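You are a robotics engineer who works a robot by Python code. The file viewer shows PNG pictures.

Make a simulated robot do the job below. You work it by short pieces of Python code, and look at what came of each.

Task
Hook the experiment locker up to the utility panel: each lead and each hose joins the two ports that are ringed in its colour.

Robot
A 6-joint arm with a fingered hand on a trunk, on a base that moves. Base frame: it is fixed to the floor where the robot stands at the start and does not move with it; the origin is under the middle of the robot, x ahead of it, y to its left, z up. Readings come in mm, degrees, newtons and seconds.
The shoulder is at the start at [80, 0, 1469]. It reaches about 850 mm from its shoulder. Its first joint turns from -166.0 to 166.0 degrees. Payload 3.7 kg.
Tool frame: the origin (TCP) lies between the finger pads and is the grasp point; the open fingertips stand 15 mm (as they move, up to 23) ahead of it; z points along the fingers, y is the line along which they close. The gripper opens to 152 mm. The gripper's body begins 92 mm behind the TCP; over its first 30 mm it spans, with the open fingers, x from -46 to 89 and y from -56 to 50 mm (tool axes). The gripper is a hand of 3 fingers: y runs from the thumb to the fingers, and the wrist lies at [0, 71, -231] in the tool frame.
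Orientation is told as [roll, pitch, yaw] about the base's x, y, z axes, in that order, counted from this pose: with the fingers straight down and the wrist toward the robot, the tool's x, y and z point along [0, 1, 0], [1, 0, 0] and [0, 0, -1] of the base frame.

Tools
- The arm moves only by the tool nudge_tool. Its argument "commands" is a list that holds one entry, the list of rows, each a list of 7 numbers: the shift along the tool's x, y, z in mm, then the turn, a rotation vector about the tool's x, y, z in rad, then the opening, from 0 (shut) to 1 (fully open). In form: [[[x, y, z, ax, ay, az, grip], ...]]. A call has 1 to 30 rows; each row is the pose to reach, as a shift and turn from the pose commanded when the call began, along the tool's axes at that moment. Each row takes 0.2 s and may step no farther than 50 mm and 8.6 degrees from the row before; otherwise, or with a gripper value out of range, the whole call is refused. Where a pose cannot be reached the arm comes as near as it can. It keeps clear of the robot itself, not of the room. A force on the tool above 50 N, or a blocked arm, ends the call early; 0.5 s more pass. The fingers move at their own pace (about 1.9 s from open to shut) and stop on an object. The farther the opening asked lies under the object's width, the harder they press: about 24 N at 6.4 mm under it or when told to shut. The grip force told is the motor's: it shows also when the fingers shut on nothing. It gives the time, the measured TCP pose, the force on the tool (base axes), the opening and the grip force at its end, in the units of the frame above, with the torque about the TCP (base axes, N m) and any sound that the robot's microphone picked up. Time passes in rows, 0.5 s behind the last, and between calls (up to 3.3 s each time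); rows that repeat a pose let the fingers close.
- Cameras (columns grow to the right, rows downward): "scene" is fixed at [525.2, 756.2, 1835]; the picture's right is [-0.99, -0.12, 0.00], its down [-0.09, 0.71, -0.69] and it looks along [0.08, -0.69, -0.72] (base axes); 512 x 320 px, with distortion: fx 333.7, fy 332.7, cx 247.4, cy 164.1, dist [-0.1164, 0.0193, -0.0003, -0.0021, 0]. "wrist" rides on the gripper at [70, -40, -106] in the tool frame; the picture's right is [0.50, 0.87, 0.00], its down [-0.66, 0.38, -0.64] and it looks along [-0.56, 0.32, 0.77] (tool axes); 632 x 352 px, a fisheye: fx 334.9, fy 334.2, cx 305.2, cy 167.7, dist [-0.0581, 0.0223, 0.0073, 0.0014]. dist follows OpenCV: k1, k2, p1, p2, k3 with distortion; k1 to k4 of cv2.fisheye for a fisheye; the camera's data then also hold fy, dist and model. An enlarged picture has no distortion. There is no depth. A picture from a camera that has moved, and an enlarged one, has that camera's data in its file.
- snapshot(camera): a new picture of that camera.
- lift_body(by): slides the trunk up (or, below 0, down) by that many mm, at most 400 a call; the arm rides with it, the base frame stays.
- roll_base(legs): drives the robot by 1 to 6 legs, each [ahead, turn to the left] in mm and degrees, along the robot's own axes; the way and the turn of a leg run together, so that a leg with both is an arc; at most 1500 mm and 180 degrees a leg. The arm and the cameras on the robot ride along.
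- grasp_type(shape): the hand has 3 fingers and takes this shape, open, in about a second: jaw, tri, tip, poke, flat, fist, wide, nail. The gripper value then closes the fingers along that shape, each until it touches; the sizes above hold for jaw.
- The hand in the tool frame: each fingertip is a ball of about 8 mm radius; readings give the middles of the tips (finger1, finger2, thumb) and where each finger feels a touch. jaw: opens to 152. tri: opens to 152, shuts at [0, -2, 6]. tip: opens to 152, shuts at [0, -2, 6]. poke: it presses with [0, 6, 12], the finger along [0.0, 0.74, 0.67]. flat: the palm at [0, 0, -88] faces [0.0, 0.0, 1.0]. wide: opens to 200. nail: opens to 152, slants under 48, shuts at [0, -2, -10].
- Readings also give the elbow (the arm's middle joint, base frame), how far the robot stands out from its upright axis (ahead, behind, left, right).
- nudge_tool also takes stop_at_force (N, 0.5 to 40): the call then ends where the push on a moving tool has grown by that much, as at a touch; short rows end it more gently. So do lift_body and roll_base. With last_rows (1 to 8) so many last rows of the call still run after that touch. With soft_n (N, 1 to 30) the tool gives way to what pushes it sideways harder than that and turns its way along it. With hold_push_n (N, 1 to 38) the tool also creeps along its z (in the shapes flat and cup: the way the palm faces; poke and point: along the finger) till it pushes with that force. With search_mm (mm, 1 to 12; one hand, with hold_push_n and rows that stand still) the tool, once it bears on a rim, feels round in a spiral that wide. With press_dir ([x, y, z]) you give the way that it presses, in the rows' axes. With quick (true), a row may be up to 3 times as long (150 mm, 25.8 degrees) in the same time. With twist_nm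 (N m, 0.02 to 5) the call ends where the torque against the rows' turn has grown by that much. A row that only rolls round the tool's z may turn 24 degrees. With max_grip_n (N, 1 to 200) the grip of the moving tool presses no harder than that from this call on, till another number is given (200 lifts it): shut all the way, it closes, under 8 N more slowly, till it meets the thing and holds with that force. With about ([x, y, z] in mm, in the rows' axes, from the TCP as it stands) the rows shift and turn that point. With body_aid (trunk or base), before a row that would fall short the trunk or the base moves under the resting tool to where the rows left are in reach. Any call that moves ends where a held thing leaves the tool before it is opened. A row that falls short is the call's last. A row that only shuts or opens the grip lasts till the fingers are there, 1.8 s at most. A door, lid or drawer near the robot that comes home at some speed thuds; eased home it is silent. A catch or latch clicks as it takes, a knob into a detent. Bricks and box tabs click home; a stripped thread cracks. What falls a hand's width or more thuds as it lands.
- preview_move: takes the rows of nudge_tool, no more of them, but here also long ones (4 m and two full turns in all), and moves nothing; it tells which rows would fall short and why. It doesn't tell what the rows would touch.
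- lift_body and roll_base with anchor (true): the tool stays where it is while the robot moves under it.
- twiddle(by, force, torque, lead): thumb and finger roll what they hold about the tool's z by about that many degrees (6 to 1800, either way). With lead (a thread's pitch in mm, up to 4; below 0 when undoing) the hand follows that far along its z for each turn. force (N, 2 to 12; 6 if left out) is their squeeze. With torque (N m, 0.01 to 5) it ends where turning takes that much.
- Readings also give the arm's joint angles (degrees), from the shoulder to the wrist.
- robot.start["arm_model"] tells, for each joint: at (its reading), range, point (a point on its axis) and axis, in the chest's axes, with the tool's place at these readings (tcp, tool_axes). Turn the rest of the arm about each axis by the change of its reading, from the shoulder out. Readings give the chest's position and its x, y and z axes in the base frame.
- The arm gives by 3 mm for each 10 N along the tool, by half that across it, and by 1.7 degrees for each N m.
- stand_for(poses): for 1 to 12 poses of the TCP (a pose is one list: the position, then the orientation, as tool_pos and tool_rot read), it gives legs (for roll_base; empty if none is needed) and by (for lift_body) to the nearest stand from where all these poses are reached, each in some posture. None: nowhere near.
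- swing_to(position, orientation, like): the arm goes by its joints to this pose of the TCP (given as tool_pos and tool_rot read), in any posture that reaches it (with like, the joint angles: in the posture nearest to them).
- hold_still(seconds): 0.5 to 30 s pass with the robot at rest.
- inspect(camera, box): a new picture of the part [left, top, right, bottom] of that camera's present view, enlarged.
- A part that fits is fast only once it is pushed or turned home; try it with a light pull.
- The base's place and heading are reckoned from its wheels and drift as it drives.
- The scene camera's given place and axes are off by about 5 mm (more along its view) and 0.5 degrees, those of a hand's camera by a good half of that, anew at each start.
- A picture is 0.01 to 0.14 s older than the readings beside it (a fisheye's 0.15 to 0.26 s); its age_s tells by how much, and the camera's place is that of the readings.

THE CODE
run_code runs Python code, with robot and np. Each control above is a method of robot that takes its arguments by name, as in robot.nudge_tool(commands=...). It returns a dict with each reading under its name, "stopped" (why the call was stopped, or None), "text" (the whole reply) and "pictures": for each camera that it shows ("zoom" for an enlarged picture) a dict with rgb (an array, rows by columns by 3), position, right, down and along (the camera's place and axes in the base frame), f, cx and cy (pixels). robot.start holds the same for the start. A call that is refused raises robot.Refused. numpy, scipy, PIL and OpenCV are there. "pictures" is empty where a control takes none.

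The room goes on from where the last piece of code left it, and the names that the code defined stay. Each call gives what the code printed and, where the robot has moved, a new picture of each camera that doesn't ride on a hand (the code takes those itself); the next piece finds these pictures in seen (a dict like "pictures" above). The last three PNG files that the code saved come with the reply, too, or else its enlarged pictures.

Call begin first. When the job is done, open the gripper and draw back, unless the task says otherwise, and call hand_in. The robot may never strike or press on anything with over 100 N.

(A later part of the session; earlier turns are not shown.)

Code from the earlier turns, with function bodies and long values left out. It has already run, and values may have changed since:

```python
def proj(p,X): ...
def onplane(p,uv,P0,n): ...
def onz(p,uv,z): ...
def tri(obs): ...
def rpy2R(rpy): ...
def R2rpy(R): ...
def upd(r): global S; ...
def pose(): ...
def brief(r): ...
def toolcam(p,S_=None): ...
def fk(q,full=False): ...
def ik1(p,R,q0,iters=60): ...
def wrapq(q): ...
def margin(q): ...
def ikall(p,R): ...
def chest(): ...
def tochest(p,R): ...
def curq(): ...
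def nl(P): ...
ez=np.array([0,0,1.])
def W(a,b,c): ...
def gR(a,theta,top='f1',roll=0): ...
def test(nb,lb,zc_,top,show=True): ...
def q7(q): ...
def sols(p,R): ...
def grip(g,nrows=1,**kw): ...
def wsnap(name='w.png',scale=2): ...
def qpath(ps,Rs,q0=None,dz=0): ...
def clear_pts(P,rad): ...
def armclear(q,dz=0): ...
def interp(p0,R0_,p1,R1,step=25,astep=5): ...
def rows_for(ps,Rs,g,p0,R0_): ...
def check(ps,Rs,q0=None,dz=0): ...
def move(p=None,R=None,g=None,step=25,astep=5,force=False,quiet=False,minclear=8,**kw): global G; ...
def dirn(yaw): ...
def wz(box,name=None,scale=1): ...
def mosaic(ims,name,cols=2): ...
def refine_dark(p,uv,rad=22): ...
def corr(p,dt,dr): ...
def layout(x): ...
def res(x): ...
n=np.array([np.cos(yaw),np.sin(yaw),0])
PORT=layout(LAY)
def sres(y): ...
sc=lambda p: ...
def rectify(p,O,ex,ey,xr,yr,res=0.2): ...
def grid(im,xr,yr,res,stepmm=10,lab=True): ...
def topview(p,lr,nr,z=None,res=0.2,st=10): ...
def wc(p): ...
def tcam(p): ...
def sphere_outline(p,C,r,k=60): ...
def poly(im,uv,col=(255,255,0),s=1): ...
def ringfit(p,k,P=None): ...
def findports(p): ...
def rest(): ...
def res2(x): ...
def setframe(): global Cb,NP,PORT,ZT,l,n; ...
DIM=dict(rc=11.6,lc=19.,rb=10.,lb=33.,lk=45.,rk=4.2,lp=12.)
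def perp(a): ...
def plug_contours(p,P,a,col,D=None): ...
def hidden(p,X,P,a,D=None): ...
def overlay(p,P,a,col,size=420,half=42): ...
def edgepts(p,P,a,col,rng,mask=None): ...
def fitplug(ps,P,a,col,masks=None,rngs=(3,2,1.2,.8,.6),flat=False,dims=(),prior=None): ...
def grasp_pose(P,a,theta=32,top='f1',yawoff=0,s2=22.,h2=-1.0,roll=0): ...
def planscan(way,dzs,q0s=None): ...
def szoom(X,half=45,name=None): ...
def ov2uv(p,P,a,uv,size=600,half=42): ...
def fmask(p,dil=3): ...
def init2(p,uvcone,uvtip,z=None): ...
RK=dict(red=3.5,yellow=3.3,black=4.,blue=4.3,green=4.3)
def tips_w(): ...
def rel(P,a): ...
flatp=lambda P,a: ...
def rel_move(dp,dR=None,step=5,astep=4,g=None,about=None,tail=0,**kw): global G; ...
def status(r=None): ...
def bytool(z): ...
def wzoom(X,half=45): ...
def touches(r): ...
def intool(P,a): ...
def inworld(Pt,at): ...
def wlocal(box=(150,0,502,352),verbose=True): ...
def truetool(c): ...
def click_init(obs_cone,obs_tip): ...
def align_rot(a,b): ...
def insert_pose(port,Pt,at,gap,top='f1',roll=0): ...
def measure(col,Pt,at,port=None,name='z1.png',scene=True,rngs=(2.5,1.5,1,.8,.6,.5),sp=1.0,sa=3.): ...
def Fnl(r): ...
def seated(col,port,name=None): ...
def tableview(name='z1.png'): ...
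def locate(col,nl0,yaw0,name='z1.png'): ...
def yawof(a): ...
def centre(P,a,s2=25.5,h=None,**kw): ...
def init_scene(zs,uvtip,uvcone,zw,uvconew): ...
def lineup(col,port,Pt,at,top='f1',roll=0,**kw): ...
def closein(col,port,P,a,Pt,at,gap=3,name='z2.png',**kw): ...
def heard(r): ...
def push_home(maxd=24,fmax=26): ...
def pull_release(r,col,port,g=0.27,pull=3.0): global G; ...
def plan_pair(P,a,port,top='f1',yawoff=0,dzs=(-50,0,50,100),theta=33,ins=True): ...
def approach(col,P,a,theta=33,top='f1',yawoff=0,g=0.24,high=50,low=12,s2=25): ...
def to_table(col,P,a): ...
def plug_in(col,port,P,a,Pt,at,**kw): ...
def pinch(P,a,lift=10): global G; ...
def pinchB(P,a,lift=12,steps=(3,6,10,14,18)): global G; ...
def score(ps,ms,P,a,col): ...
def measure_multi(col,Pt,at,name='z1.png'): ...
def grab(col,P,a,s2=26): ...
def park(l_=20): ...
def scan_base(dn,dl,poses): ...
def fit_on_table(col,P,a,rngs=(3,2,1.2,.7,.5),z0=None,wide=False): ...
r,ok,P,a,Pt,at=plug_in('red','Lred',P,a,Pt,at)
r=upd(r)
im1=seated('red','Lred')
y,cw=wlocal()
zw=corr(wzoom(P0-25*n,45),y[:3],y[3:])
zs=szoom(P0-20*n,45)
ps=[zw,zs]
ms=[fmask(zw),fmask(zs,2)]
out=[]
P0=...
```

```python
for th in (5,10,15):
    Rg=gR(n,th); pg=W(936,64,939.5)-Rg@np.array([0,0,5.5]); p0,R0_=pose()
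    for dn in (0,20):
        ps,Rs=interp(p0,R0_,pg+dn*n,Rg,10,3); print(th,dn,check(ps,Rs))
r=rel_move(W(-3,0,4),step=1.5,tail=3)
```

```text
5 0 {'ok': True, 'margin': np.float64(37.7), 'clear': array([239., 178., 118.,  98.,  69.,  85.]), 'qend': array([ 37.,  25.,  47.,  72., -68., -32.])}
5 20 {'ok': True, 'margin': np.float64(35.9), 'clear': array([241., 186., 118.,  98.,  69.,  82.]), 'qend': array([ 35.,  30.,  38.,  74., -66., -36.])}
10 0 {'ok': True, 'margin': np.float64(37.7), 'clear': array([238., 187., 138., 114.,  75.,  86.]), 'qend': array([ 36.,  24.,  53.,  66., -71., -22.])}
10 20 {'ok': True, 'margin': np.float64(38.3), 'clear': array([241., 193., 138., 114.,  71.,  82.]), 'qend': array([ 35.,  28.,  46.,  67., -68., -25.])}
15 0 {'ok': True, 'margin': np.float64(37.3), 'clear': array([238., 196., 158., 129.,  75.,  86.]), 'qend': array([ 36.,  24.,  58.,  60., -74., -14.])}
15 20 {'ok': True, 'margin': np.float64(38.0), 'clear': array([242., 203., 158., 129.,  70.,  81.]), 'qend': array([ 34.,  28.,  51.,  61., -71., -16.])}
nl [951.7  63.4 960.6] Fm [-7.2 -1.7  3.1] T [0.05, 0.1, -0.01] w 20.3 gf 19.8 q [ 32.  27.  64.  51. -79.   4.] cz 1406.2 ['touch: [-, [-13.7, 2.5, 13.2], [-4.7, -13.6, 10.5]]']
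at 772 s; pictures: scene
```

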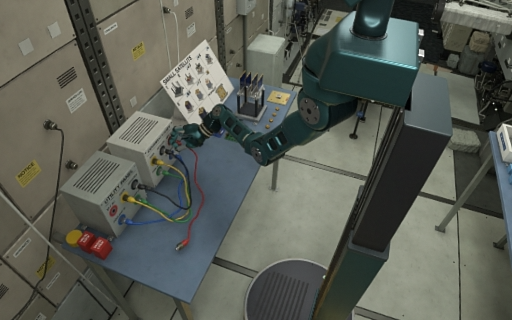

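```python
t,R=pose()
def row(d,g): return [*map(float,R.T@d),0,0,0,float(g)]
rows=[row(W(-2,0,0.7),0.0),row(W(-4.5,-0.5,1.8),0.0),row(W(-4.5,-0.5,1.8),0.24),row(W(-9,0,1),0.24),row(W(-14,0.3,-2),0.24),row(W(-18,0.3,-6),0.24),row(W(-18,0.3,-6),0.24)]
G=0.24
r=upd(robot.nudge_tool(commands=[rows]));status(r);print(r['text'][:600])
zw=wzoom(PORT['Lred']-22*n,45); zs=szoom(PORT['Lred']-20*n,45)
mosaic([overlay(zs,PORT['Lred'],n,'red',600),zw],'z1.png',2)
print([np.round(nl(t_),1) for t_ in tips_w()])
```

```text
nl [935.9  64.  951. ] F [ 0.4 -0.3 -0.9] T [-0.02, 0.02, -0.03] w 36.8 gf 0.0 q [ 33.  24.  67.  51. -81.   4.] cz 1406.5 []
time_s: 774.1
tool_pos: [920.7, -179.7, 951.0]
tool_rot: [61.7, -26.8, -92.7]
contact_force: [0.3, -0.4, -0.9]
ft_torque: [-0.02, 0.02, -0.03]
gripper_width: 36.8
grip_force: 0.0
shape: jaw
fingertips: [[27.3, 16.3, 6.9], [-22.9, 12.6, 6.3], [0.0, -27.4, 7.0]]
joint angles: [33.4, 24.3, 0.0, 67.2, 51.3, -80.6, 4.0]
elbow: [542.0, 13.0, 1105.7]
joints allow a turn about the tool's z of: [140.0, -170.0]
trunk travel left (down, up): [-763.0, 77.0]
robot x, y, heading: [349.9, 159.5, -15.1]
stands out: [669.0, 268.0, 304.0, 304.0]
chest position: [350.7, 161.9, 1406.5]
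chest axes: [[0.9665, -0.25
[array([955.6,  63. , 976.9]), array([935.3,  41.7, 936. ]), array([937. ,  87.8, 935.7])]
at 774 s; pictures: scene, z1.png
```

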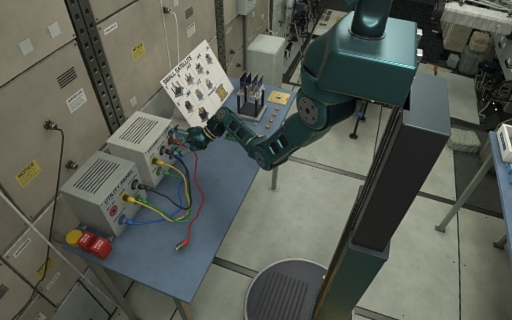

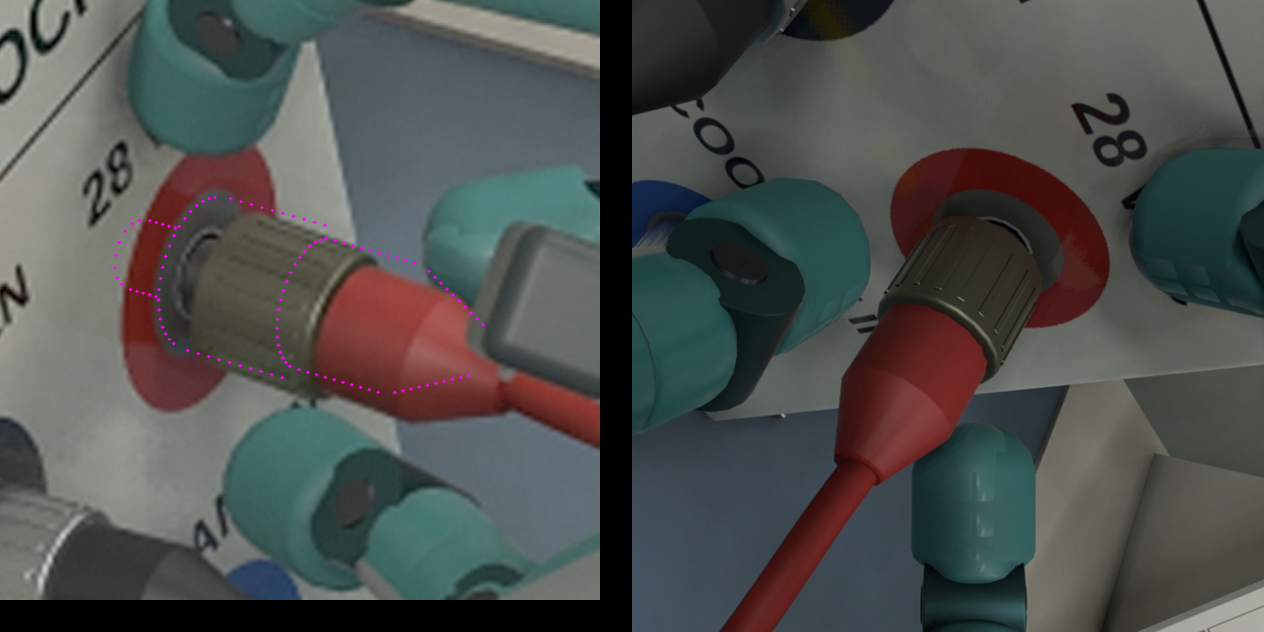

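```python
def fit_free(col,P0,a0,name='z1.png',rngs=(3,2,1.2,.7,.5)):
    DIM['rk']=RK[col]
    y,cw=wlocal();tt,RR=truetool(cw)
    zw=corr(wzoom(P0-18*a0,42),y[:3],y[3:]);zs=szoom(P0-14*a0,42);ps=[zw,zs];ms=[fmask(zw),fmask(zs,2)]
    P,a,e=fitplug(ps,P0,a0,col,ms,rngs=rngs,prior=lambda P,a:list((P-P0)*0.05)+list((a-a0)*0.5))
    mosaic([overlay(p,P,a,col,600) for p in ps],name,2)
    print('face-port',nl(P-PORT['L'+col if nl(P)[1]<250 else 'U'+col]),'axis',nl(a*100),e,'tool true-meas',nl(tt-pose()[0]))
    return P,a,tt,RR
a0=np.cos(.12)*n+np.sin(.12)*ez
P,a,tt,RR=fit_free('red',PORT['Lred']-6*a0,a0)
```

```text
ports ['Lred'] shift [0.6 0.6 0.2] [0.06, 0.01, -0.0] res 0.01
face-port [-4.2 -0.1 -1. ] axis [99.1  2.6 13.5] (209, 0.06) tool true-meas [0.7 0.7 0.3]
at 774 s; pictures: z1.png
```

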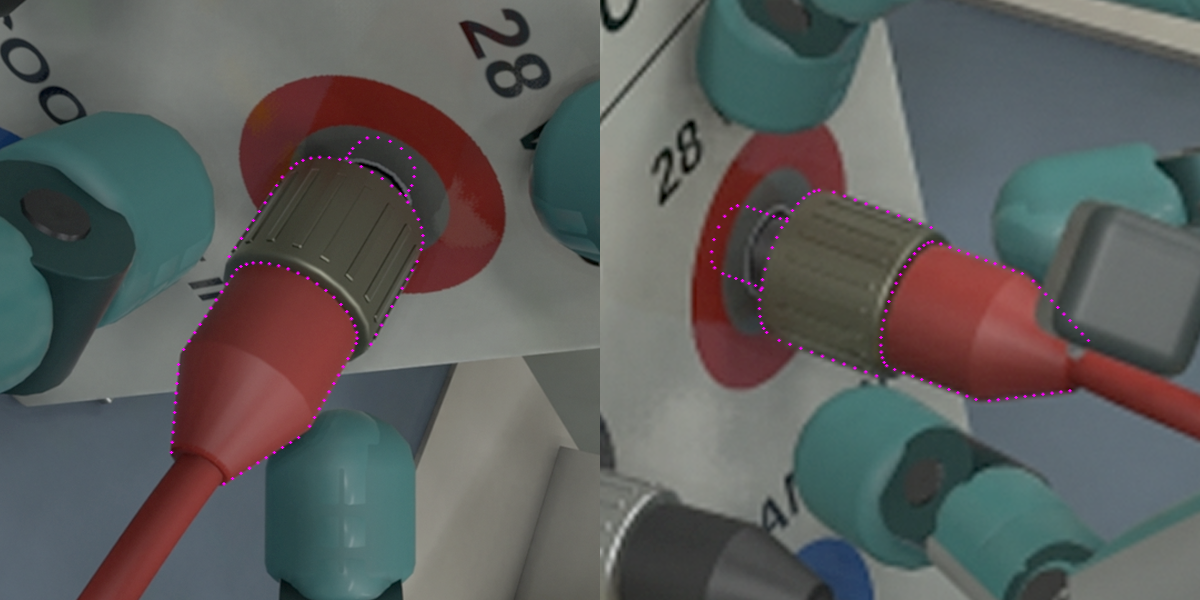

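```python
Rg=gR(n,8); X=P-26.8*a-(tt-pose()[0]); pg=X-Rg@np.array([0,0,5.5])
print(nl(pg))
r=move(pg,Rg,step=4,astep=3);rest()
P,a,tt,RR=fit_free('red',P,a)
print(rel(P,a), 'plug point in tool',RR.T@(P-26.8*a-tt))
```

```text
[929.2  62.4 938.7]
nl [928.9  63.4 939.1] F [-0.5 -1.   0.6] T [-0.02, -0.03, 0.04] w 35.5 gf 0.0 q [ 37.  23.  52.  68. -70. -26.] cz 1406.5 []
ports ['Lred'] shift [0.5 0.5 0.5] [0.05, 0.02, 0.0] res 0.01
face-port [-5.2  0.6 -0.5] axis [99.2  2.5 12.4] (200, 0.06) tool true-meas [0.5 0.5 0.6]
[[-19.2  -1.9  24.4]
 [-29.9 -22.6 -14.6]
 [-28.1  23.5 -13.7]] plug point in tool [ 0.  -0.1  4.6]
at 776 s; pictures: scene, z1.png
```

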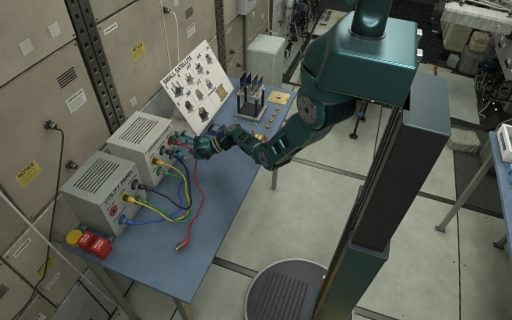

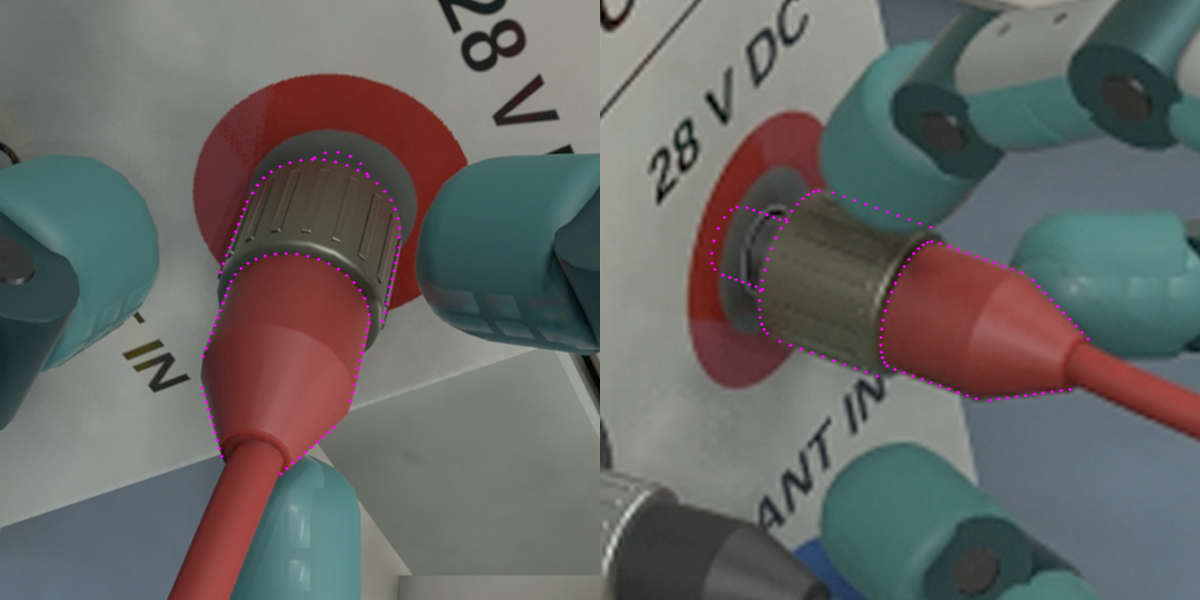

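```python
r=rel_move(W(-1.3,0,0.8),step=2,tail=1)
G=0.15;r=grip(G,2,max_grip_n=200);status(r);print(r['fingertips'])
G=0.0;r=grip(G,4,max_grip_n=8);status(r);print(r['fingertips'])
r=rel_move(W(0,0.5,2.5),step=1,tail=2)
r=grip(G,4,max_grip_n=24);status(r);print(r['fingertips'])
P,a,tt,RR=fit_free('red',P,a,rngs=(3,2,1.2,.7,.5))
print(rel(P,a))
```

```text
nl [928.9  64.  939.5] F [ 1.1 -1.   0.7] T [0.01, 0.02, 0.01] w 35.5 gf 0.0 q [ 37.  23.  53.  68. -70. -25.] cz 1406.5 []
nl [929.   64.2 939.9] Fm [-0.  -0.   0.3] T [0.04, -0.07, 0.0] w 23.4 gf 3.2 q [ 37.  23.  53.  68. -70. -26.] cz 1406.5 ['touch: [[9.3, 5.0, 5.6], [-10.4, 3.2, 4.4], [-0.9, -10.9, 4.7]]']
[[15.1, 7.5, 4.7], [-15.2, 9.0, 5.2], [-0.2, -17.5, 4.7]]
nl [928.8  64.2 939.8] Fm [-0.3  0.5  1.1] T [0.01, -0.01, 0.03] w 21.6 gf 7.7 q [ 37.  23.  53.  68. -70. -26.] cz 1406.5 ['touch: [[8.4, 4.7, 7.0], [-9.3, 3.9, 3.9], [-1.2, -11.0, 5.6]]']
[[14.2, 8.6, 4.5], [-15.2, 9.0, 5.2], [0.1, -17.0, 5.8]]
nl [928.1  63.5 942.3] Fm [-0.1  0.1 -1.2] T [0.01, 0.03, -0.02] w 20.6 gf 8.5 q [ 37.  22.  54.  68. -71. -24.] cz 1406.5 ['touch: [[8.6, 4.7, 6.0], [-9.9, 4.6, 4.5], [-1.5, -10.6, 5.1]]']
nl [928.4  63.  942.7] Fm [ 0.2  0.5 -1.4] T [-0.02, -0.03, 0.02] w 20.7 gf 23.8 q [ 37.  23.  54.  68. -71. -25.] cz 1406.5 ['touch: [[8.0, 4.4, 5.6], [-10.4, 4.6, 4.2], [-0.8, -10.8, 5.3]]']
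[[12.8, 6.8, 5.4], [-13.8, 7.6, 4.1], [-0.4, -15.5, 4.7]]
ports ['Lred'] shift [ 0.6  1.1 -0. ] [0.07, -0.04, -0.01] res 0.01
face-port [-5.3  0.4 -0.1] axis [99.9  1.7  5.1] (125, 0.08) tool true-meas [ 0.7  1.3 -0. ]
[[-24.4  -0.7  14.8]
 [-30.2 -14.   -7.5]
 [-29.2  12.7  -6.9]]
at 782 s; pictures: scene, z1.png
```

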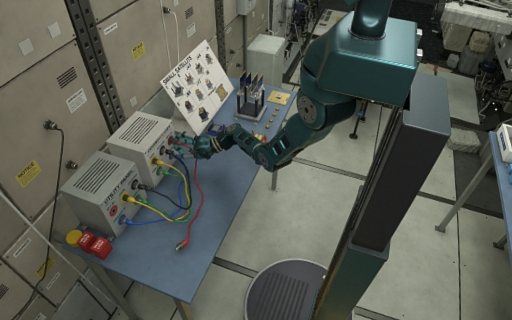

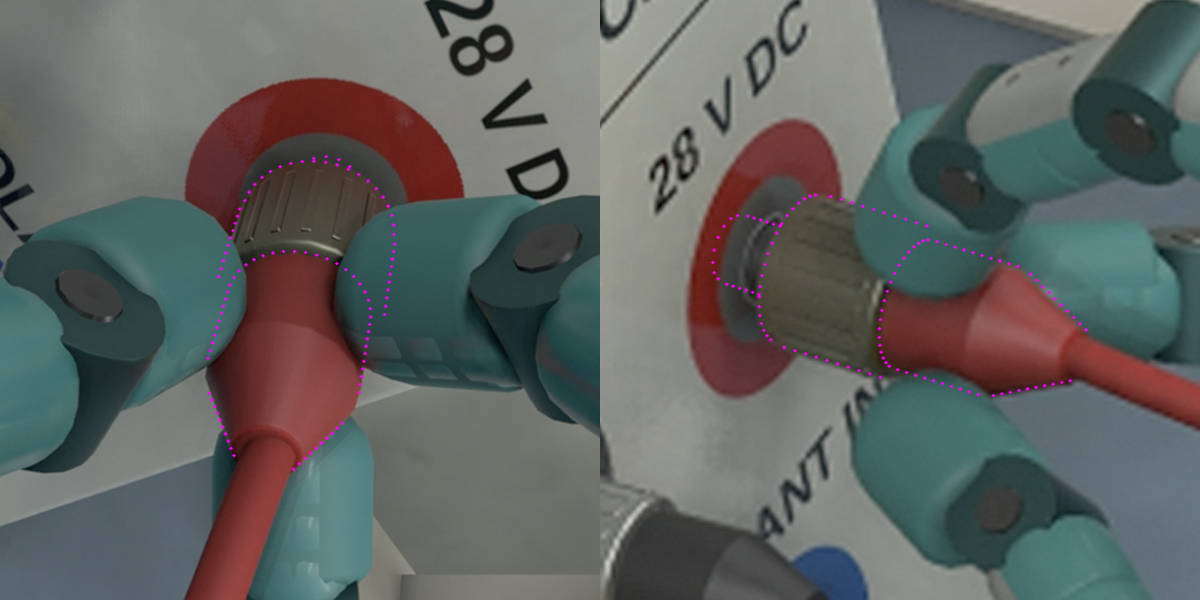

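```python
def push2(fmax=30,maxd=36,first=6):
    done=0;F=np.zeros(3)
    while done<maxd:
        d=first if done==0 else 3
        r=rel_move(W(d,np.clip(F[1]*.2,-.6,.6),np.clip(F[2]*.15,-.6,.6)),step=1,tail=2);done+=d;F=Fnl(r)
        if heard(r) or r['stopped']: return r
        if F[0]<-fmax: print('force limit');return r
    return r
r=push2(fmax=27,maxd=30)
P,a,tt,RR=fit_free('red',P+(5*n if heard(r) else 0*n),n,rngs=(3,2,1.2,.7,.5))
print(rel(P,a))
```

```text
nl [929.7  63.2 942.2] Fm [-10.7   1.6  -0.5] T [0.02, 0.01, 0.05] w 21.1 gf 24.4 q [ 37.  23.  53.  68. -70. -25.] cz 1406.1 ['touch: [[8.0, 5.0, 5.3], [-10.0, 5.6, 4.0], [-0.7, -10.5, 5.0]]']
nl [930.6  64.6 943. ] Fm [-13.5   0.9  -0.8] T [-0.01, 0.01, 0.02] w 21.1 gf 24.0 q [ 36.  23.  52.  68. -70. -25.] cz 1405.4 ['touch: [[8.6, 5.1, 6.0], [-9.7, 5.1, 3.9], [-0.8, -10.4, 5.2]]']
nl [933.3  64.5 942.1] Fm [-12.2   1.    0.1] T [-0.03, -0.04, 0.01] w 21.3 gf 23.6 q [ 36.  24.  51.  68. -70. -26.] cz 1405.4 ['touch: [[8.3, 5.7, 4.7], [-9.4, 5.7, 4.3], [-1.5, -11.5, 4.6]]', 'heard: snap']
ports ['Lred'] shift [0.5 0.5 0.5] [0.06, 0.02, 0.0] res 0.01
face-port [1.6 1.4 1. ] axis [98.2 10.6 15.7] (118, 0.11) tool true-meas [0.6 0.6 0.6]
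[[-25.9   2.6  16.4]
 [-34.2 -10.7  -5.3]
 [-30.8  15.8  -5.3]]
at 787 s; pictures: scene, z1.png
```

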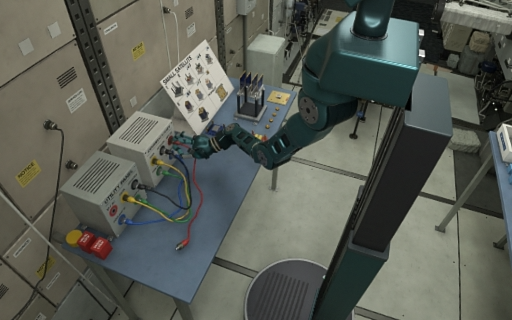

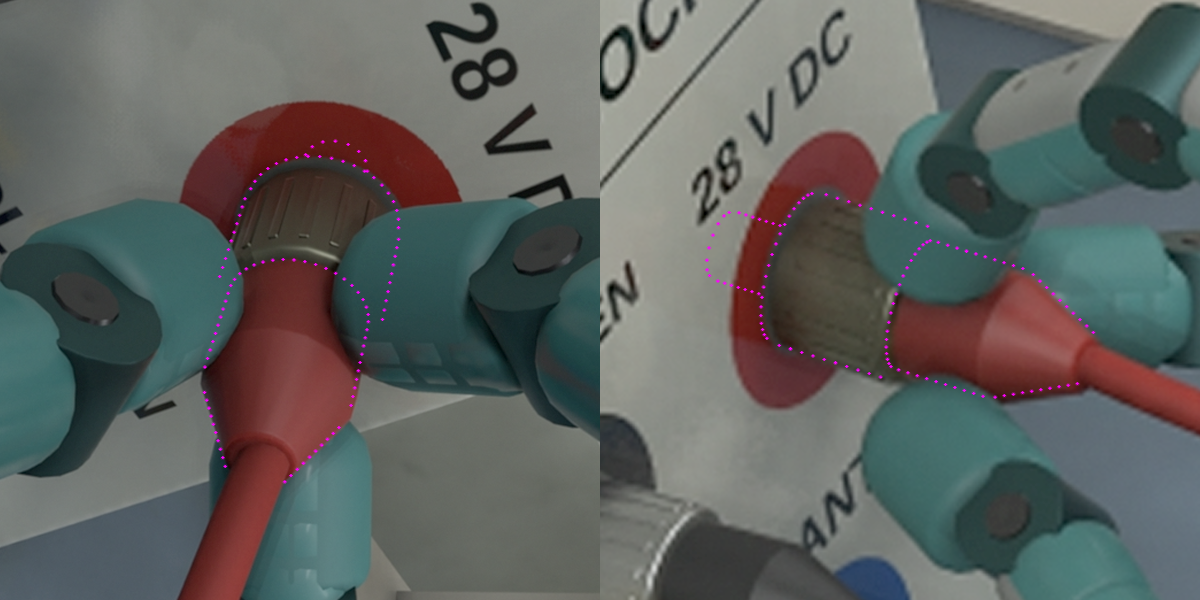

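```python
pull_release(r,'red','Lred')
```

```text
nl [933.   64.3 942.5] Fm [-2.1  0.2 -0.6] T [0.0, 0.01, 0.03] w 21.5 gf 24.5 q [ 36.  24.  52.  68. -70. -25.] cz 1405.9 ['touch: [[7.9, 5.3, 4.2], [-9.2, 4.5, 3.9], [-1.7, -11.2, 3.6]]']
nl [932.4  63.7 942.9] Fm [ 3.9  0.  -0.6] T [0.0, 0.01, 0.0] w 21.1 gf 24.4 q [ 36.  23.  53.  68. -70. -25.] cz 1406.2 ['touch: [[8.2, 4.8, 5.8], [-10.1, 4.8, 3.4], [-1.4, -11.5, 4.7]]']
Lred face-port [ 2.4 -0.   0. ] [98.7  8.  14. ] (71, 0.17)
nl [930.4  65.1 942.9] Fm [ 1.2 -0.2 -0.1] T [0.01, -0.01, 0.01] w 41.3 gf 0.1 q [ 36.  23.  54.  68. -70. -25.] cz 1405.6 []
nl [918.2  64.5 945.7] F [-0.2 -0.1  0. ] T [-0.03, 0.04, -0.01] w 41.7 gf 0.1 q [ 38.  20.  58.  67. -72. -23.] cz 1405.6 []
nl [898.7  64.1 971.6] F [ 0.2 -0.  -0.2] T [0.02, 0.04, 0.0] w 41.7 gf 0.0 q [ 39.  16.  71.  65. -77. -16.] cz 1405.6 []
Lred face-port [ 2.2  0.1 -0. ] [98.8  7.5 13.5] (104, 0.09)
at 795 s; pictures: scene, z2.png
```

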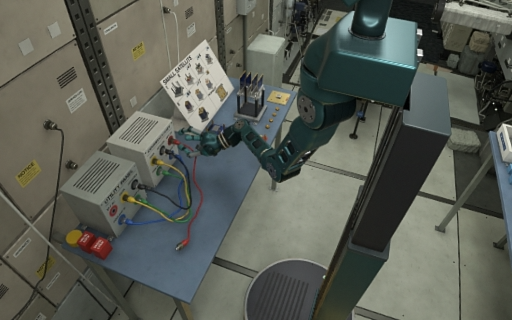

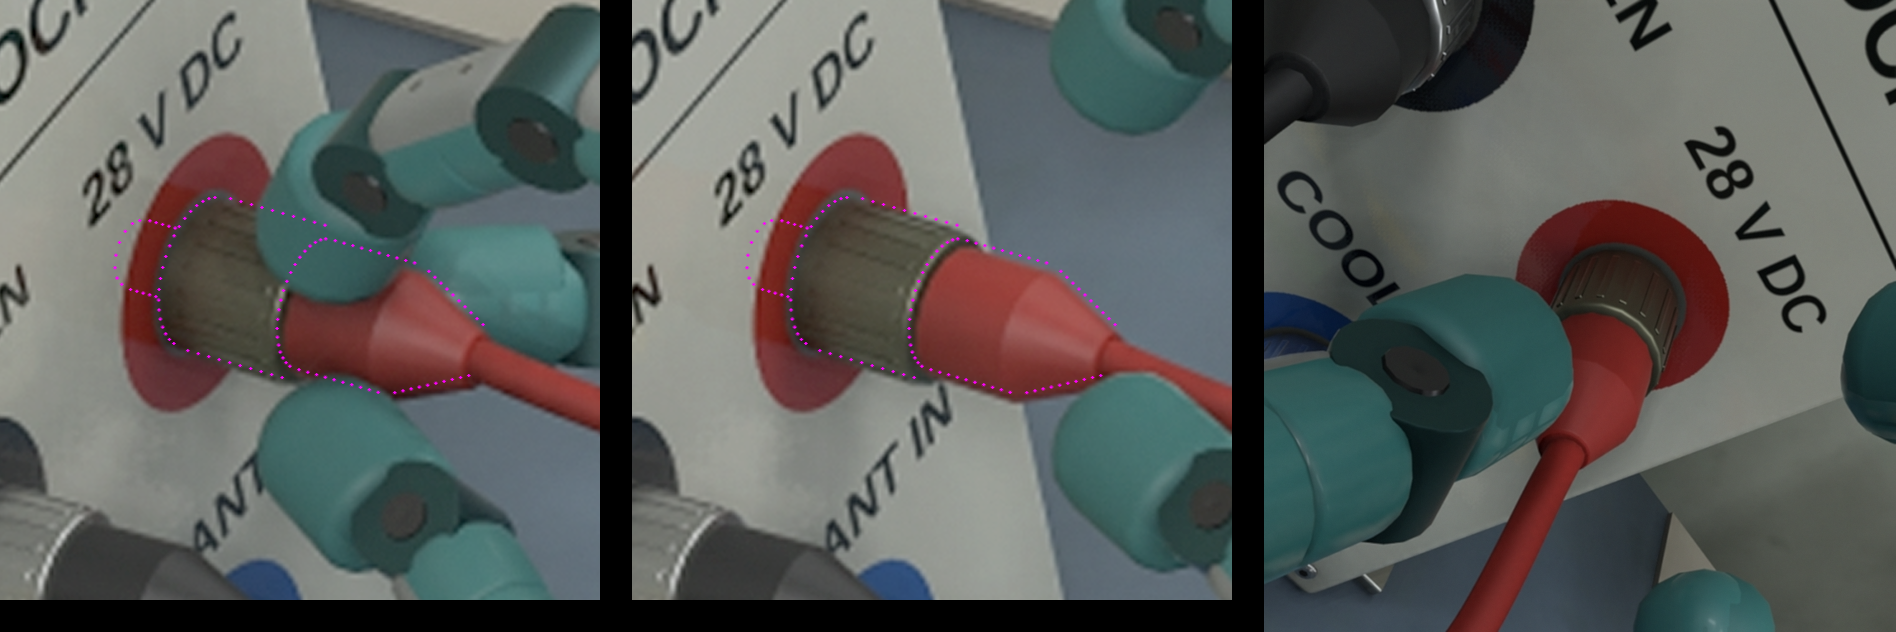

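```python
park()
```

```text
nl [ 867.7   65.2 1037.1] F [ 0.2 -0.1  0.5] T [0.0, 0.02, -0.03] w 41.7 gf 0.1 q [ 42.  11.  92.  63. -87.  -2.] cz 1405.6 []
nl [ 830.8   20.  1062.1] F [-0.7  0.3  0.7] T [0.0, 0.02, 0.01] w 41.7 gf 0.1 q [ 33.  12. 118.  33. -93.  57.] cz 1405.6 []
at 798 s; pictures: scene, z1.png
```

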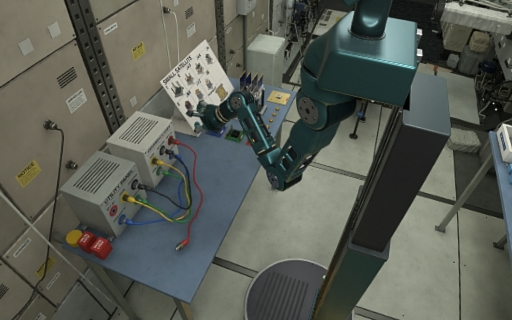

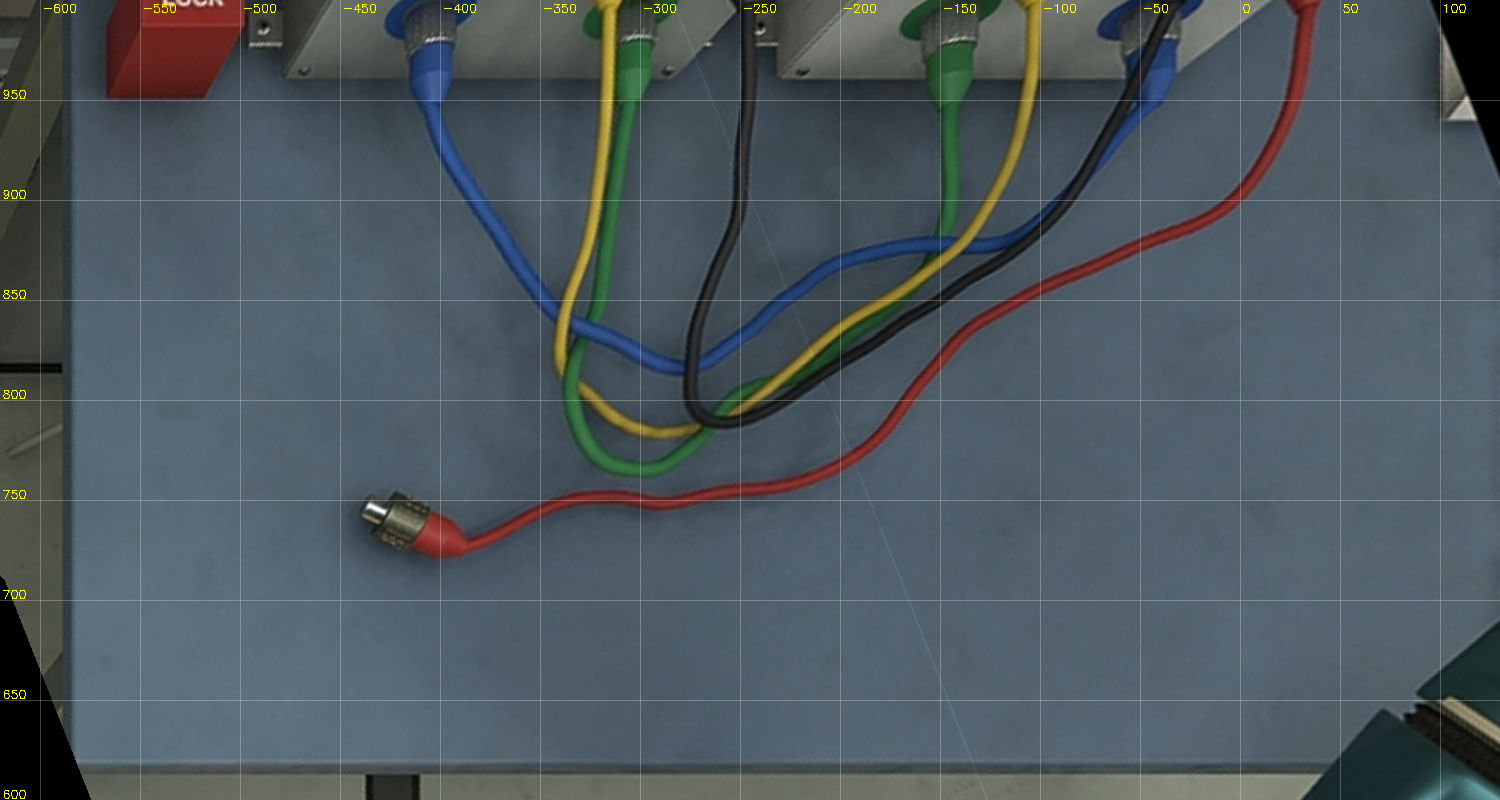

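```python
P,a=locate('red',(742,429),67,'z2.png')
for yo in (0,6):
    print('yawoff',yo);plan_pair(P,a,'Ured','f1',yo,(0,25,50,70),33)
```

```text
red [742.1 429.6 835.8] yaw 65.2 (136, 0.1)
yawoff 0
cz 1406 [   4.    7.   86.   44. -113.  -16.] {'ok': True, 'margin': np.float64(2.0), 'clear': array([225., 164., 124.,  83.,  29.,  89.]), 'qend': array([-19.,  16.,  77.,  28., -43.,  45.])} maxstep 8.0
cz 1431 [   4.    7.   80.   42. -109.  -20.] {'ok': True, 'margin': np.float64(6.1), 'clear': array([248., 178., 124.,  83.,  29.,  89.]), 'qend': array([-19.,  17.,  70.,  32., -38.,  41.])} maxstep 9.0
cz 1456 [   4.    8.   73.   41. -104.  -24.] {'ok': True, 'margin': np.float64(10.5), 'clear': array([269., 191., 124.,  83.,  29.,  89.]), 'qend': array([-19.,  18.,  63.,  37., -33.,  35.])} maxstep 10.0
cz 1476 [   4.   10.   67.   40. -101.  -28.] {'ok': True, 'margin': np.float64(14.3), 'clear': array([287., 204., 124.,  83.,  29.,  89.]), 'qend': array([-19.,  20.,  56.,  43., -29.,  28.])} maxstep 12.0
yawoff 6
cz 1431 [   4.   11.   75.   40. -112.  -26.] {'ok': True, 'margin': np.float64(3.1), 'clear': array([245., 180., 124.,  83.,  29.,  89.]), 'qend': array([-19.,  17.,  70.,  32., -38.,  41.])} maxstep 9.0
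cz 1456 [   4.   12.   68.   39. -107.  -30.] {'ok': True, 'margin': np.float64(7.8), 'clear': array([268., 195., 124.,  83.,  29.,  89.]), 'qend': array([-19.,  18.,  63.,  37., -33.,  35.])} maxstep 11.0
cz 1476 [   4.   14.   61.   38. -103.  -33.] {'ok': True, 'margin': np.float64(12.0), 'clear': array([287., 210., 124.,  83.,  29.,  89.]), 'qend': array([-19.,  20.,  56.,  43., -29.,  28.])} maxstep 14.0
at 798 s; pictures: z2.png
```

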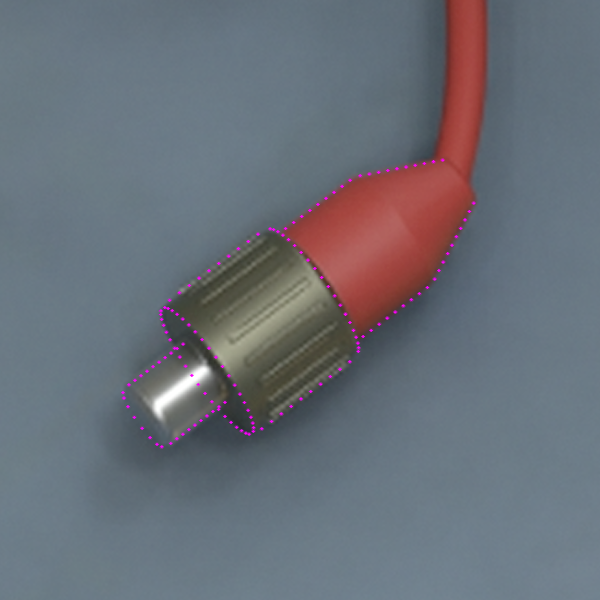

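```python
r=move(W(800,300,1050),gR(dirn(10),33))
r=upd(robot.lift_body(by=52));status(r)
r=move(W(750,385,1000),gR(dirn(40),34))
r=move(W(735,402,925),gR(dirn(58),33),step=15)
P,a=approach('red',P+W(1,-4,0),a,theta=33,yawoff=2,g=0.22,high=40,low=12)
```

```text
nl [ 800.3  298.  1048.7] F [ 0.7  0.2 -0.2] T [-0.02, 0.0, -0.02] w 41.7 gf 0.1 q [   8.    1.  128.   44. -103.   45.] cz 1405.6 []
nl [ 801.3  298.3 1101.1] F [-0.1  0.1 -0.7] T [-0.01, 0.03, -0.01] w 41.7 gf 0.0 q [   8.    1.  128.   44. -104.   45.] cz 1455.8 []
nl [748.  384.1 999.1] F [-0.3  0.3  0. ] T [0.0, 0.0, 0.0] w 41.7 gf 0.2 q [   4.   -2.  110.   48. -105.   12.] cz 1455.9 []
nl [735.4 403.  926.4] F [ 1.1 -1.   0.2] T [-0.02, 0.02, 0.01] w 41.7 gf 0.2 q [   5.    4.   86.   44. -106.  -14.] cz 1455.9 []
nl [734.1 403.7 884.8] F [-0.2 -0.3  0.4] T [-0.04, 0.0, 0.0] w 31.7 gf 0.1 q [   5.   11.   68.   40. -104.  -29.] cz 1455.9 []
nl [731.7 404.9 869.7] F [-0.5 -0.3 -0.1] T [0.01, -0.04, -0.02] w 34.4 gf 0.1 q [   4.   11.   64.   39. -101.  -30.] cz 1455.9 []
nl [732.3 402.  857.4] F [0.2 0.7 0.1] T [-0.01, 0.01, -0.02] w 34.4 gf 0.2 q [  5.  13.  57.  38. -98. -34.] cz 1455.9 []
plug [742.9 425.9 832.4] yaw 65.3 (63, 88) tips rel [[-8.3, -0.6, 42.4], [-27.1, -22.6, 10.1], [-28.9, 20.9, 11.3]]
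at 809 s; pictures: scene, z1.png
```

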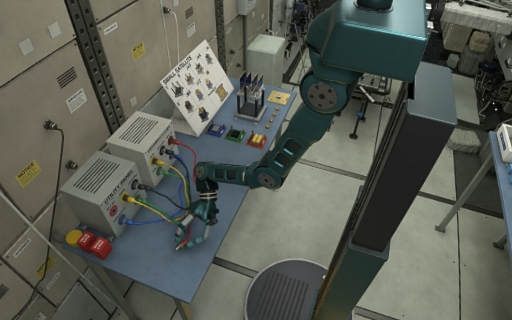

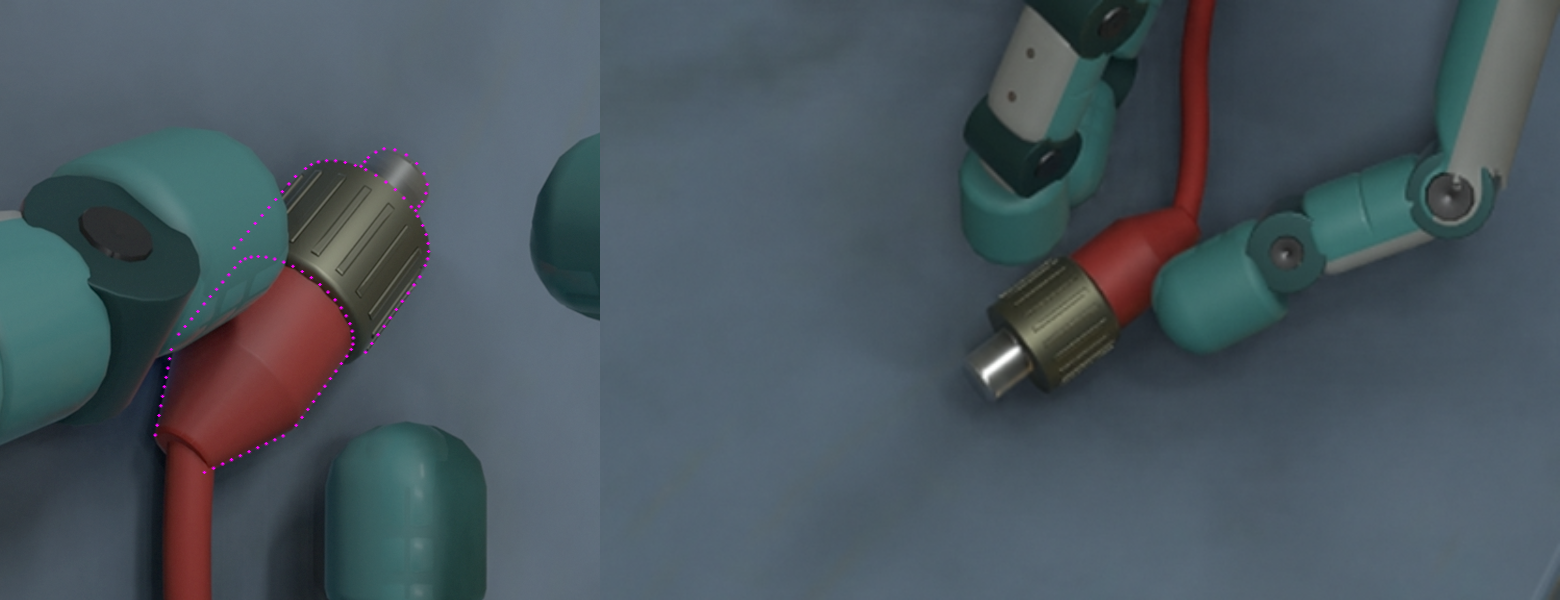

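```python
P,a=grab('red',P,a)
```

```text
nl [733.5 404.9 850.5] F [ 0.9 -0.4  0.8] T [-0.03, -0.02, -0.01] w 34.4 gf 0.0 q [  5.  14.  55.  38. -96. -35.] cz 1455.9 []
plug [743.4 426.9 830. ] yaw 65.2 (71, 93) tips rel [[-6.2, -0.2, 37.7], [-25.0, -22.3, 5.4], [-26.9, 21.2, 6.6]]
nl [730.9 404.6 850.4] Fm [-0.1 -0.1  0.7] T [0.01, 0.03, -0.06] w 27.3 gf 0.1 q [  4.  14.  55.  38. -96. -35.] cz 1455.8 []
nl [733.4 405.3 845.1] Fm [-0.7 -0.1  0.1] T [-0.01, -0.01, -0.03] w 27.8 gf 0.1 q [  4.  15.  52.  38. -95. -36.] cz 1455.8 []
nl [733.5 405.6 844. ] Fm [-0.1  0.5  0.4] T [0.02, 0.0, 0.01] w 27.8 gf 0.0 q [  5.  15.  51.  38. -94. -37.] cz 1455.8 []
nl [732.3 404.7 842.3] Fm [-0.4  0.3  0.8] T [-0.01, -0.01, 0.01] w 28.1 gf 0.0 q [  4.  15.  51.  38. -94. -37.] cz 1455.8 []
nl [732.6 404.7 842.2] Fm [-0.4  0.8  3.2] T [-0.02, 0.03, 0.03] w 27.8 gf 0.0 q [  4.  15.  50.  38. -94. -37.] cz 1455.9 ['touch: [-, -, [-3.9, -24.3, 14.3]]']
plug [740.2 425.7 832.6] yaw 70.2 (70, 90) tips rel [[-5.0, -0.7, 25.3], [-24.2, -18.7, -2.3], [-22.6, 18.6, -3.1]]
nl [735.1 404.3 841.6] Fm [-0.2 -0.1  1.5] T [-0.06, 0.01, -0.01] w 22.7 gf 2.3 q [  5.  16.  50.  38. -94. -37.] cz 1455.8 ['touch: [-, [-14.3, 5.1, 6.5], [-2.5, -14.0, 6.7]]']
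[[11.4, 6.9, 4.1], [-18.3, 10.1, 5.8], [-0.4, -20.5, 6.2]]
nl [732.6 404.5 854.1] Fm [-0.2  0.2 -0.2] T [-0.03, 0.02, -0.04] w 20.7 gf 0.1 q [  5.  14.  56.  38. -97. -35.] cz 1455.8 ['touch: [-, [-14.2, 4.8, 6.1], [-2.6, -14.1, 7.0]]']
[[15.3, 9.2, 6.2], [-17.9, 11.0, 6.6], [0.3, -20.0, 7.1]]
nl [733.  404.4 854.1] Fm [ 0.2 -0.  -0.4] T [-0.05, 0.0, -0.04] w 20.7 gf 3.0 q [  5.  14.  56.  38. -97. -35.] cz 1455.8 ['touch: [-, [-12.6, 4.8, 5.8], [-1.7, -12.7, 6.1]]']
[[11.0, 7.1, 4.8], [-17.8, 10.0, 6.1], [-0.3, -18.8, 4.7]]
nl [733.  404.4 854.1] Fm [-0.1 -0.  -0.3] T [-0.01, 0.02, 0.02] w 20.7 gf 2.9 q [  5.  14.  56.  38. -97. -35.] cz 1455.8 ['touch: [-, [-12.6, 4.4, 6.2], [-2.3, -12.8, 6.4]]']
[[11.0, 7.1, 4.8], [-17.8, 10.0, 6.1], [-0.3, -18.8, 4.7]]
nl [733.  404.4 854.1] Fm [-0.  -0.2 -0.1] T [0.0, -0.01, -0.01] w 18.9 gf 6.7 q [  5.  14.  56.  38. -97. -35.] cz 1455.8 ['touch: [[2.6, 2.7, 6.3], [-13.6, 5.4, 5.5], [-2.0, -12.8, 5.7]]']
[[7.8, 4.7, 3.0], [-16.6, 10.1, 7.0], [-0.3, -18.8, 4.7]]
nl [733.  404.4 854.1] Fm [-0.2 -0.2 -0.3] T [-0.05, 0.0, -0.01] w 18.3 gf 9.8 q [  5.  14.  56.  38. -97. -35.] cz 1455.8 ['touch: [[3.5, 1.6, 6.9], [-12.3, 6.2, 5.8], [-2.2, -12.9, 5.6]]']
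[[8.0, 3.8, 2.5], [-16.9, 9.9, 5.6], [0.7, -18.0, 6.2]]
nl [733.  404.4 854.1] Fm [ 0.  -0.3 -0.1] T [-0.06, -0.02, -0.03] w 18.2 gf 12.9 q [  5.  14.  56.  38. -97. -35.] cz 1455.8 ['touch: [[3.3, 2.1, 6.7], [-13.3, 4.9, 5.7], [-1.9, -12.9, 6.0]]']
[[6.8, 3.9, 3.3], [-16.9, 9.9, 5.6], [0.7, -18.0, 6.2]]
at 825 s; pictures: scene, z1.png
```

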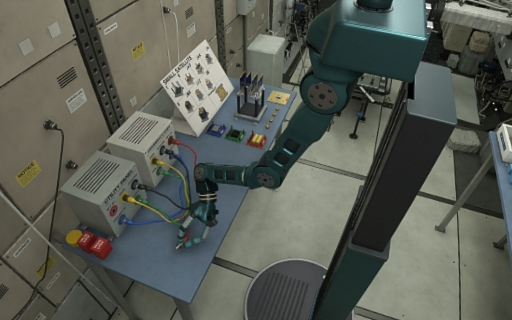

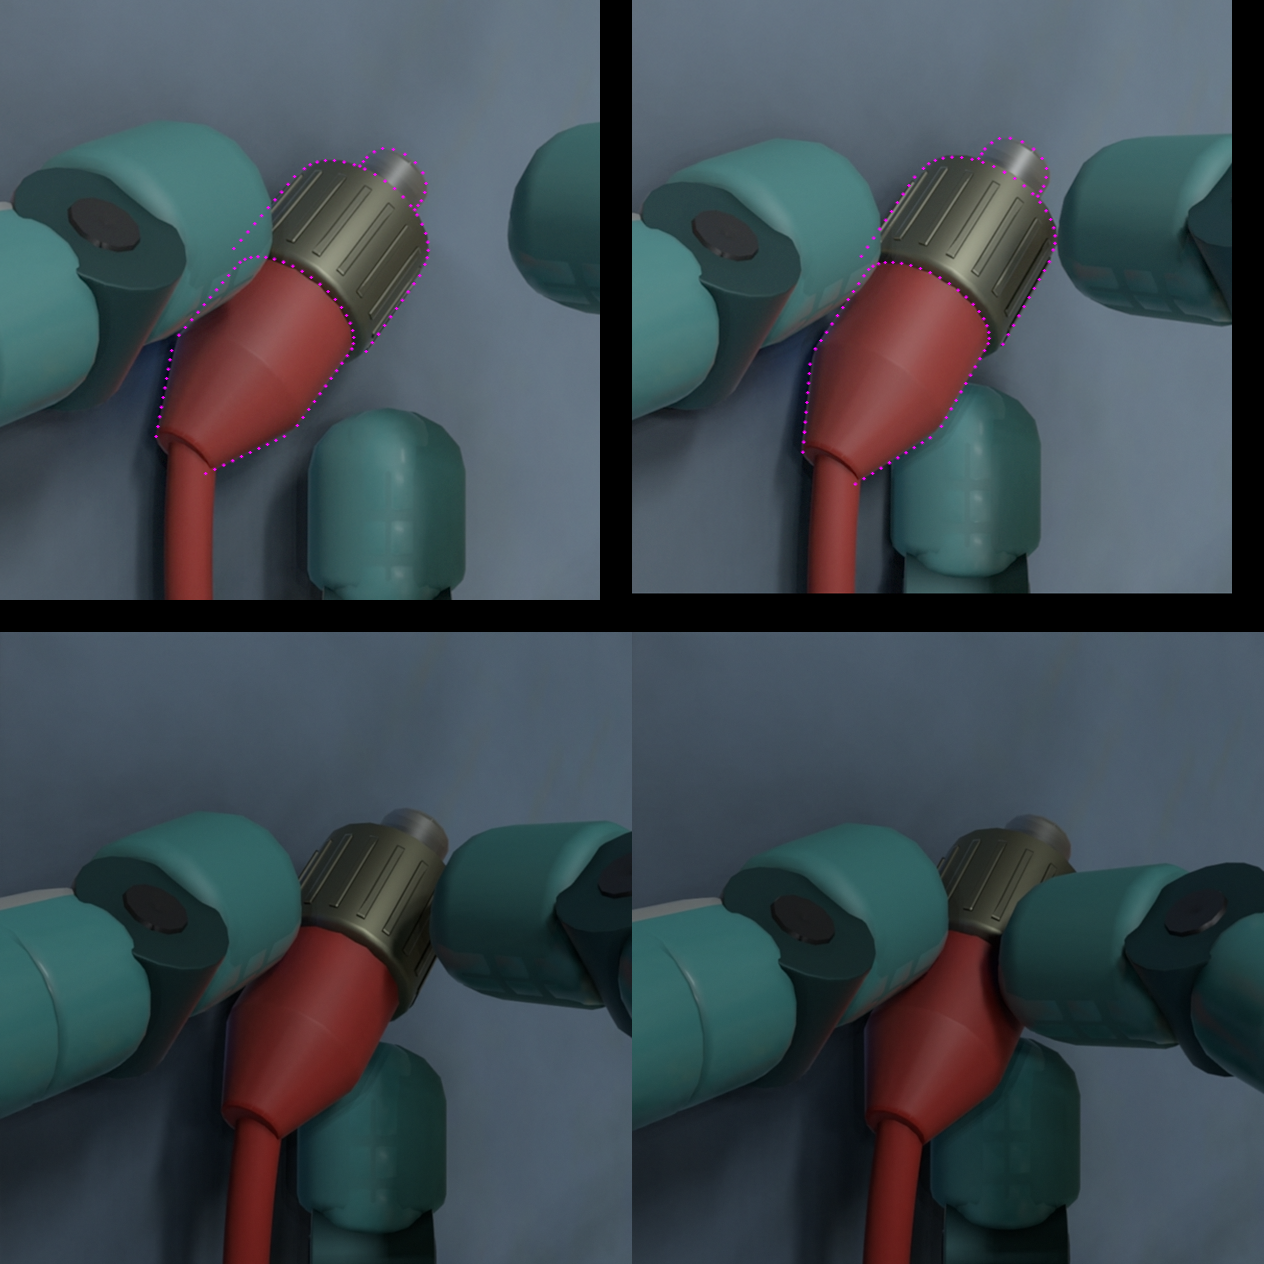

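```python
r=rel_move(W(0,-6,45),dR=ez*np.radians(-6),step=10)
r=move(W(745,390,975),gR(dirn(48),30),step=15)
r=move(W(800,400,1010),gR(dirn(38),26),step=15)
r=move(W(855,415,1000),gR(dirn(33),24),step=15)
r=grip(0.0,4,max_grip_n=20);status(r);rest()
P,a,Pt,at=measure_multi('red',Pt,at)
```

```text
nl [733.6 399.4 897.6] F [-0.4 -0.1 -0.3] T [0.04, 0.0, 0.0] w 18.2 gf 12.6 q [   6.    7.   76.   42. -104.  -22.] cz 1455.8 ['touch: [[2.9, 2.2, 6.6], [-13.1, 5.5, 6.2], [-1.8, -13.2, 6.6]]']
nl [744.7 389.1 976.5] F [-0.4 -0.7 -0.5] T [0.0, 0.03, 0.03] w 18.2 gf 12.7 q [   7.   -1.  100.   50. -105.   -2.] cz 1455.8 ['touch: [[3.2, 1.8, 7.2], [-13.8, 5.8, 5.6], [-1.8, -13.0, 6.3]]']
nl [ 799.4  401.6 1010. ] F [ 0.4 -0.3 -0.6] T [0.01, -0.01, 0.01] w 18.2 gf 12.7 q [  2.   2. 101.  51. -95.   8.] cz 1455.8 ['touch: [[2.2, 1.0, 7.3], [-13.7, 6.3, 5.7], [-2.2, -12.4, 5.0]]']
nl [855.3 413.7 998.7] F [ 1.6 -0.1  0.4] T [-0.01, 0.02, -0.02] w 18.2 gf 12.6 q [ -1.   8.  90.  51. -84.   8.] cz 1455.8 ['touch: [[1.9, 1.5, 7.3], [-14.3, 6.0, 5.3], [-3.7, -13.0, 5.9]]']
nl [854.9 413.7 998.7] Fm [-0.2 -0.4 -0.1] T [0.02, 0.03, 0.04] w 18.1 gf 14.3 q [ -1.   8.  90.  51. -84.   8.] cz 1455.8 ['touch: [[2.6, 2.1, 7.0], [-14.1, 6.0, 5.7], [-2.4, -13.0, 6.0]]']
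ports ['Ured', 'Ublack', 'Lyellow'] shift [ 1.  -0.1  0.4] [0.08, 0.07, 0.03] res 0.03
44 [(np.int64(46), np.int64(57)), (np.int64(51), np.int64(75))] [ 1.   1.2 27.7] [39.  17.6 90.4]
42 [(np.int64(45), np.int64(59)), (np.int64(51), np.int64(77))] [ 1.1  1.1 27.6] [39.6 17.4 90.1]
41 [(np.int64(45), np.int64(57)), (np.int64(50), np.int64(77))] [ 1.1  1.1 27.6] [39.5 17.4 90.2]
40 [(np.int64(44), np.int64(57)), (np.int64(49), np.int64(75))] [ 0.9  1.2 27.7] [38.9 17.6 90.4]
at 832 s; pictures: scene, z1.png
```

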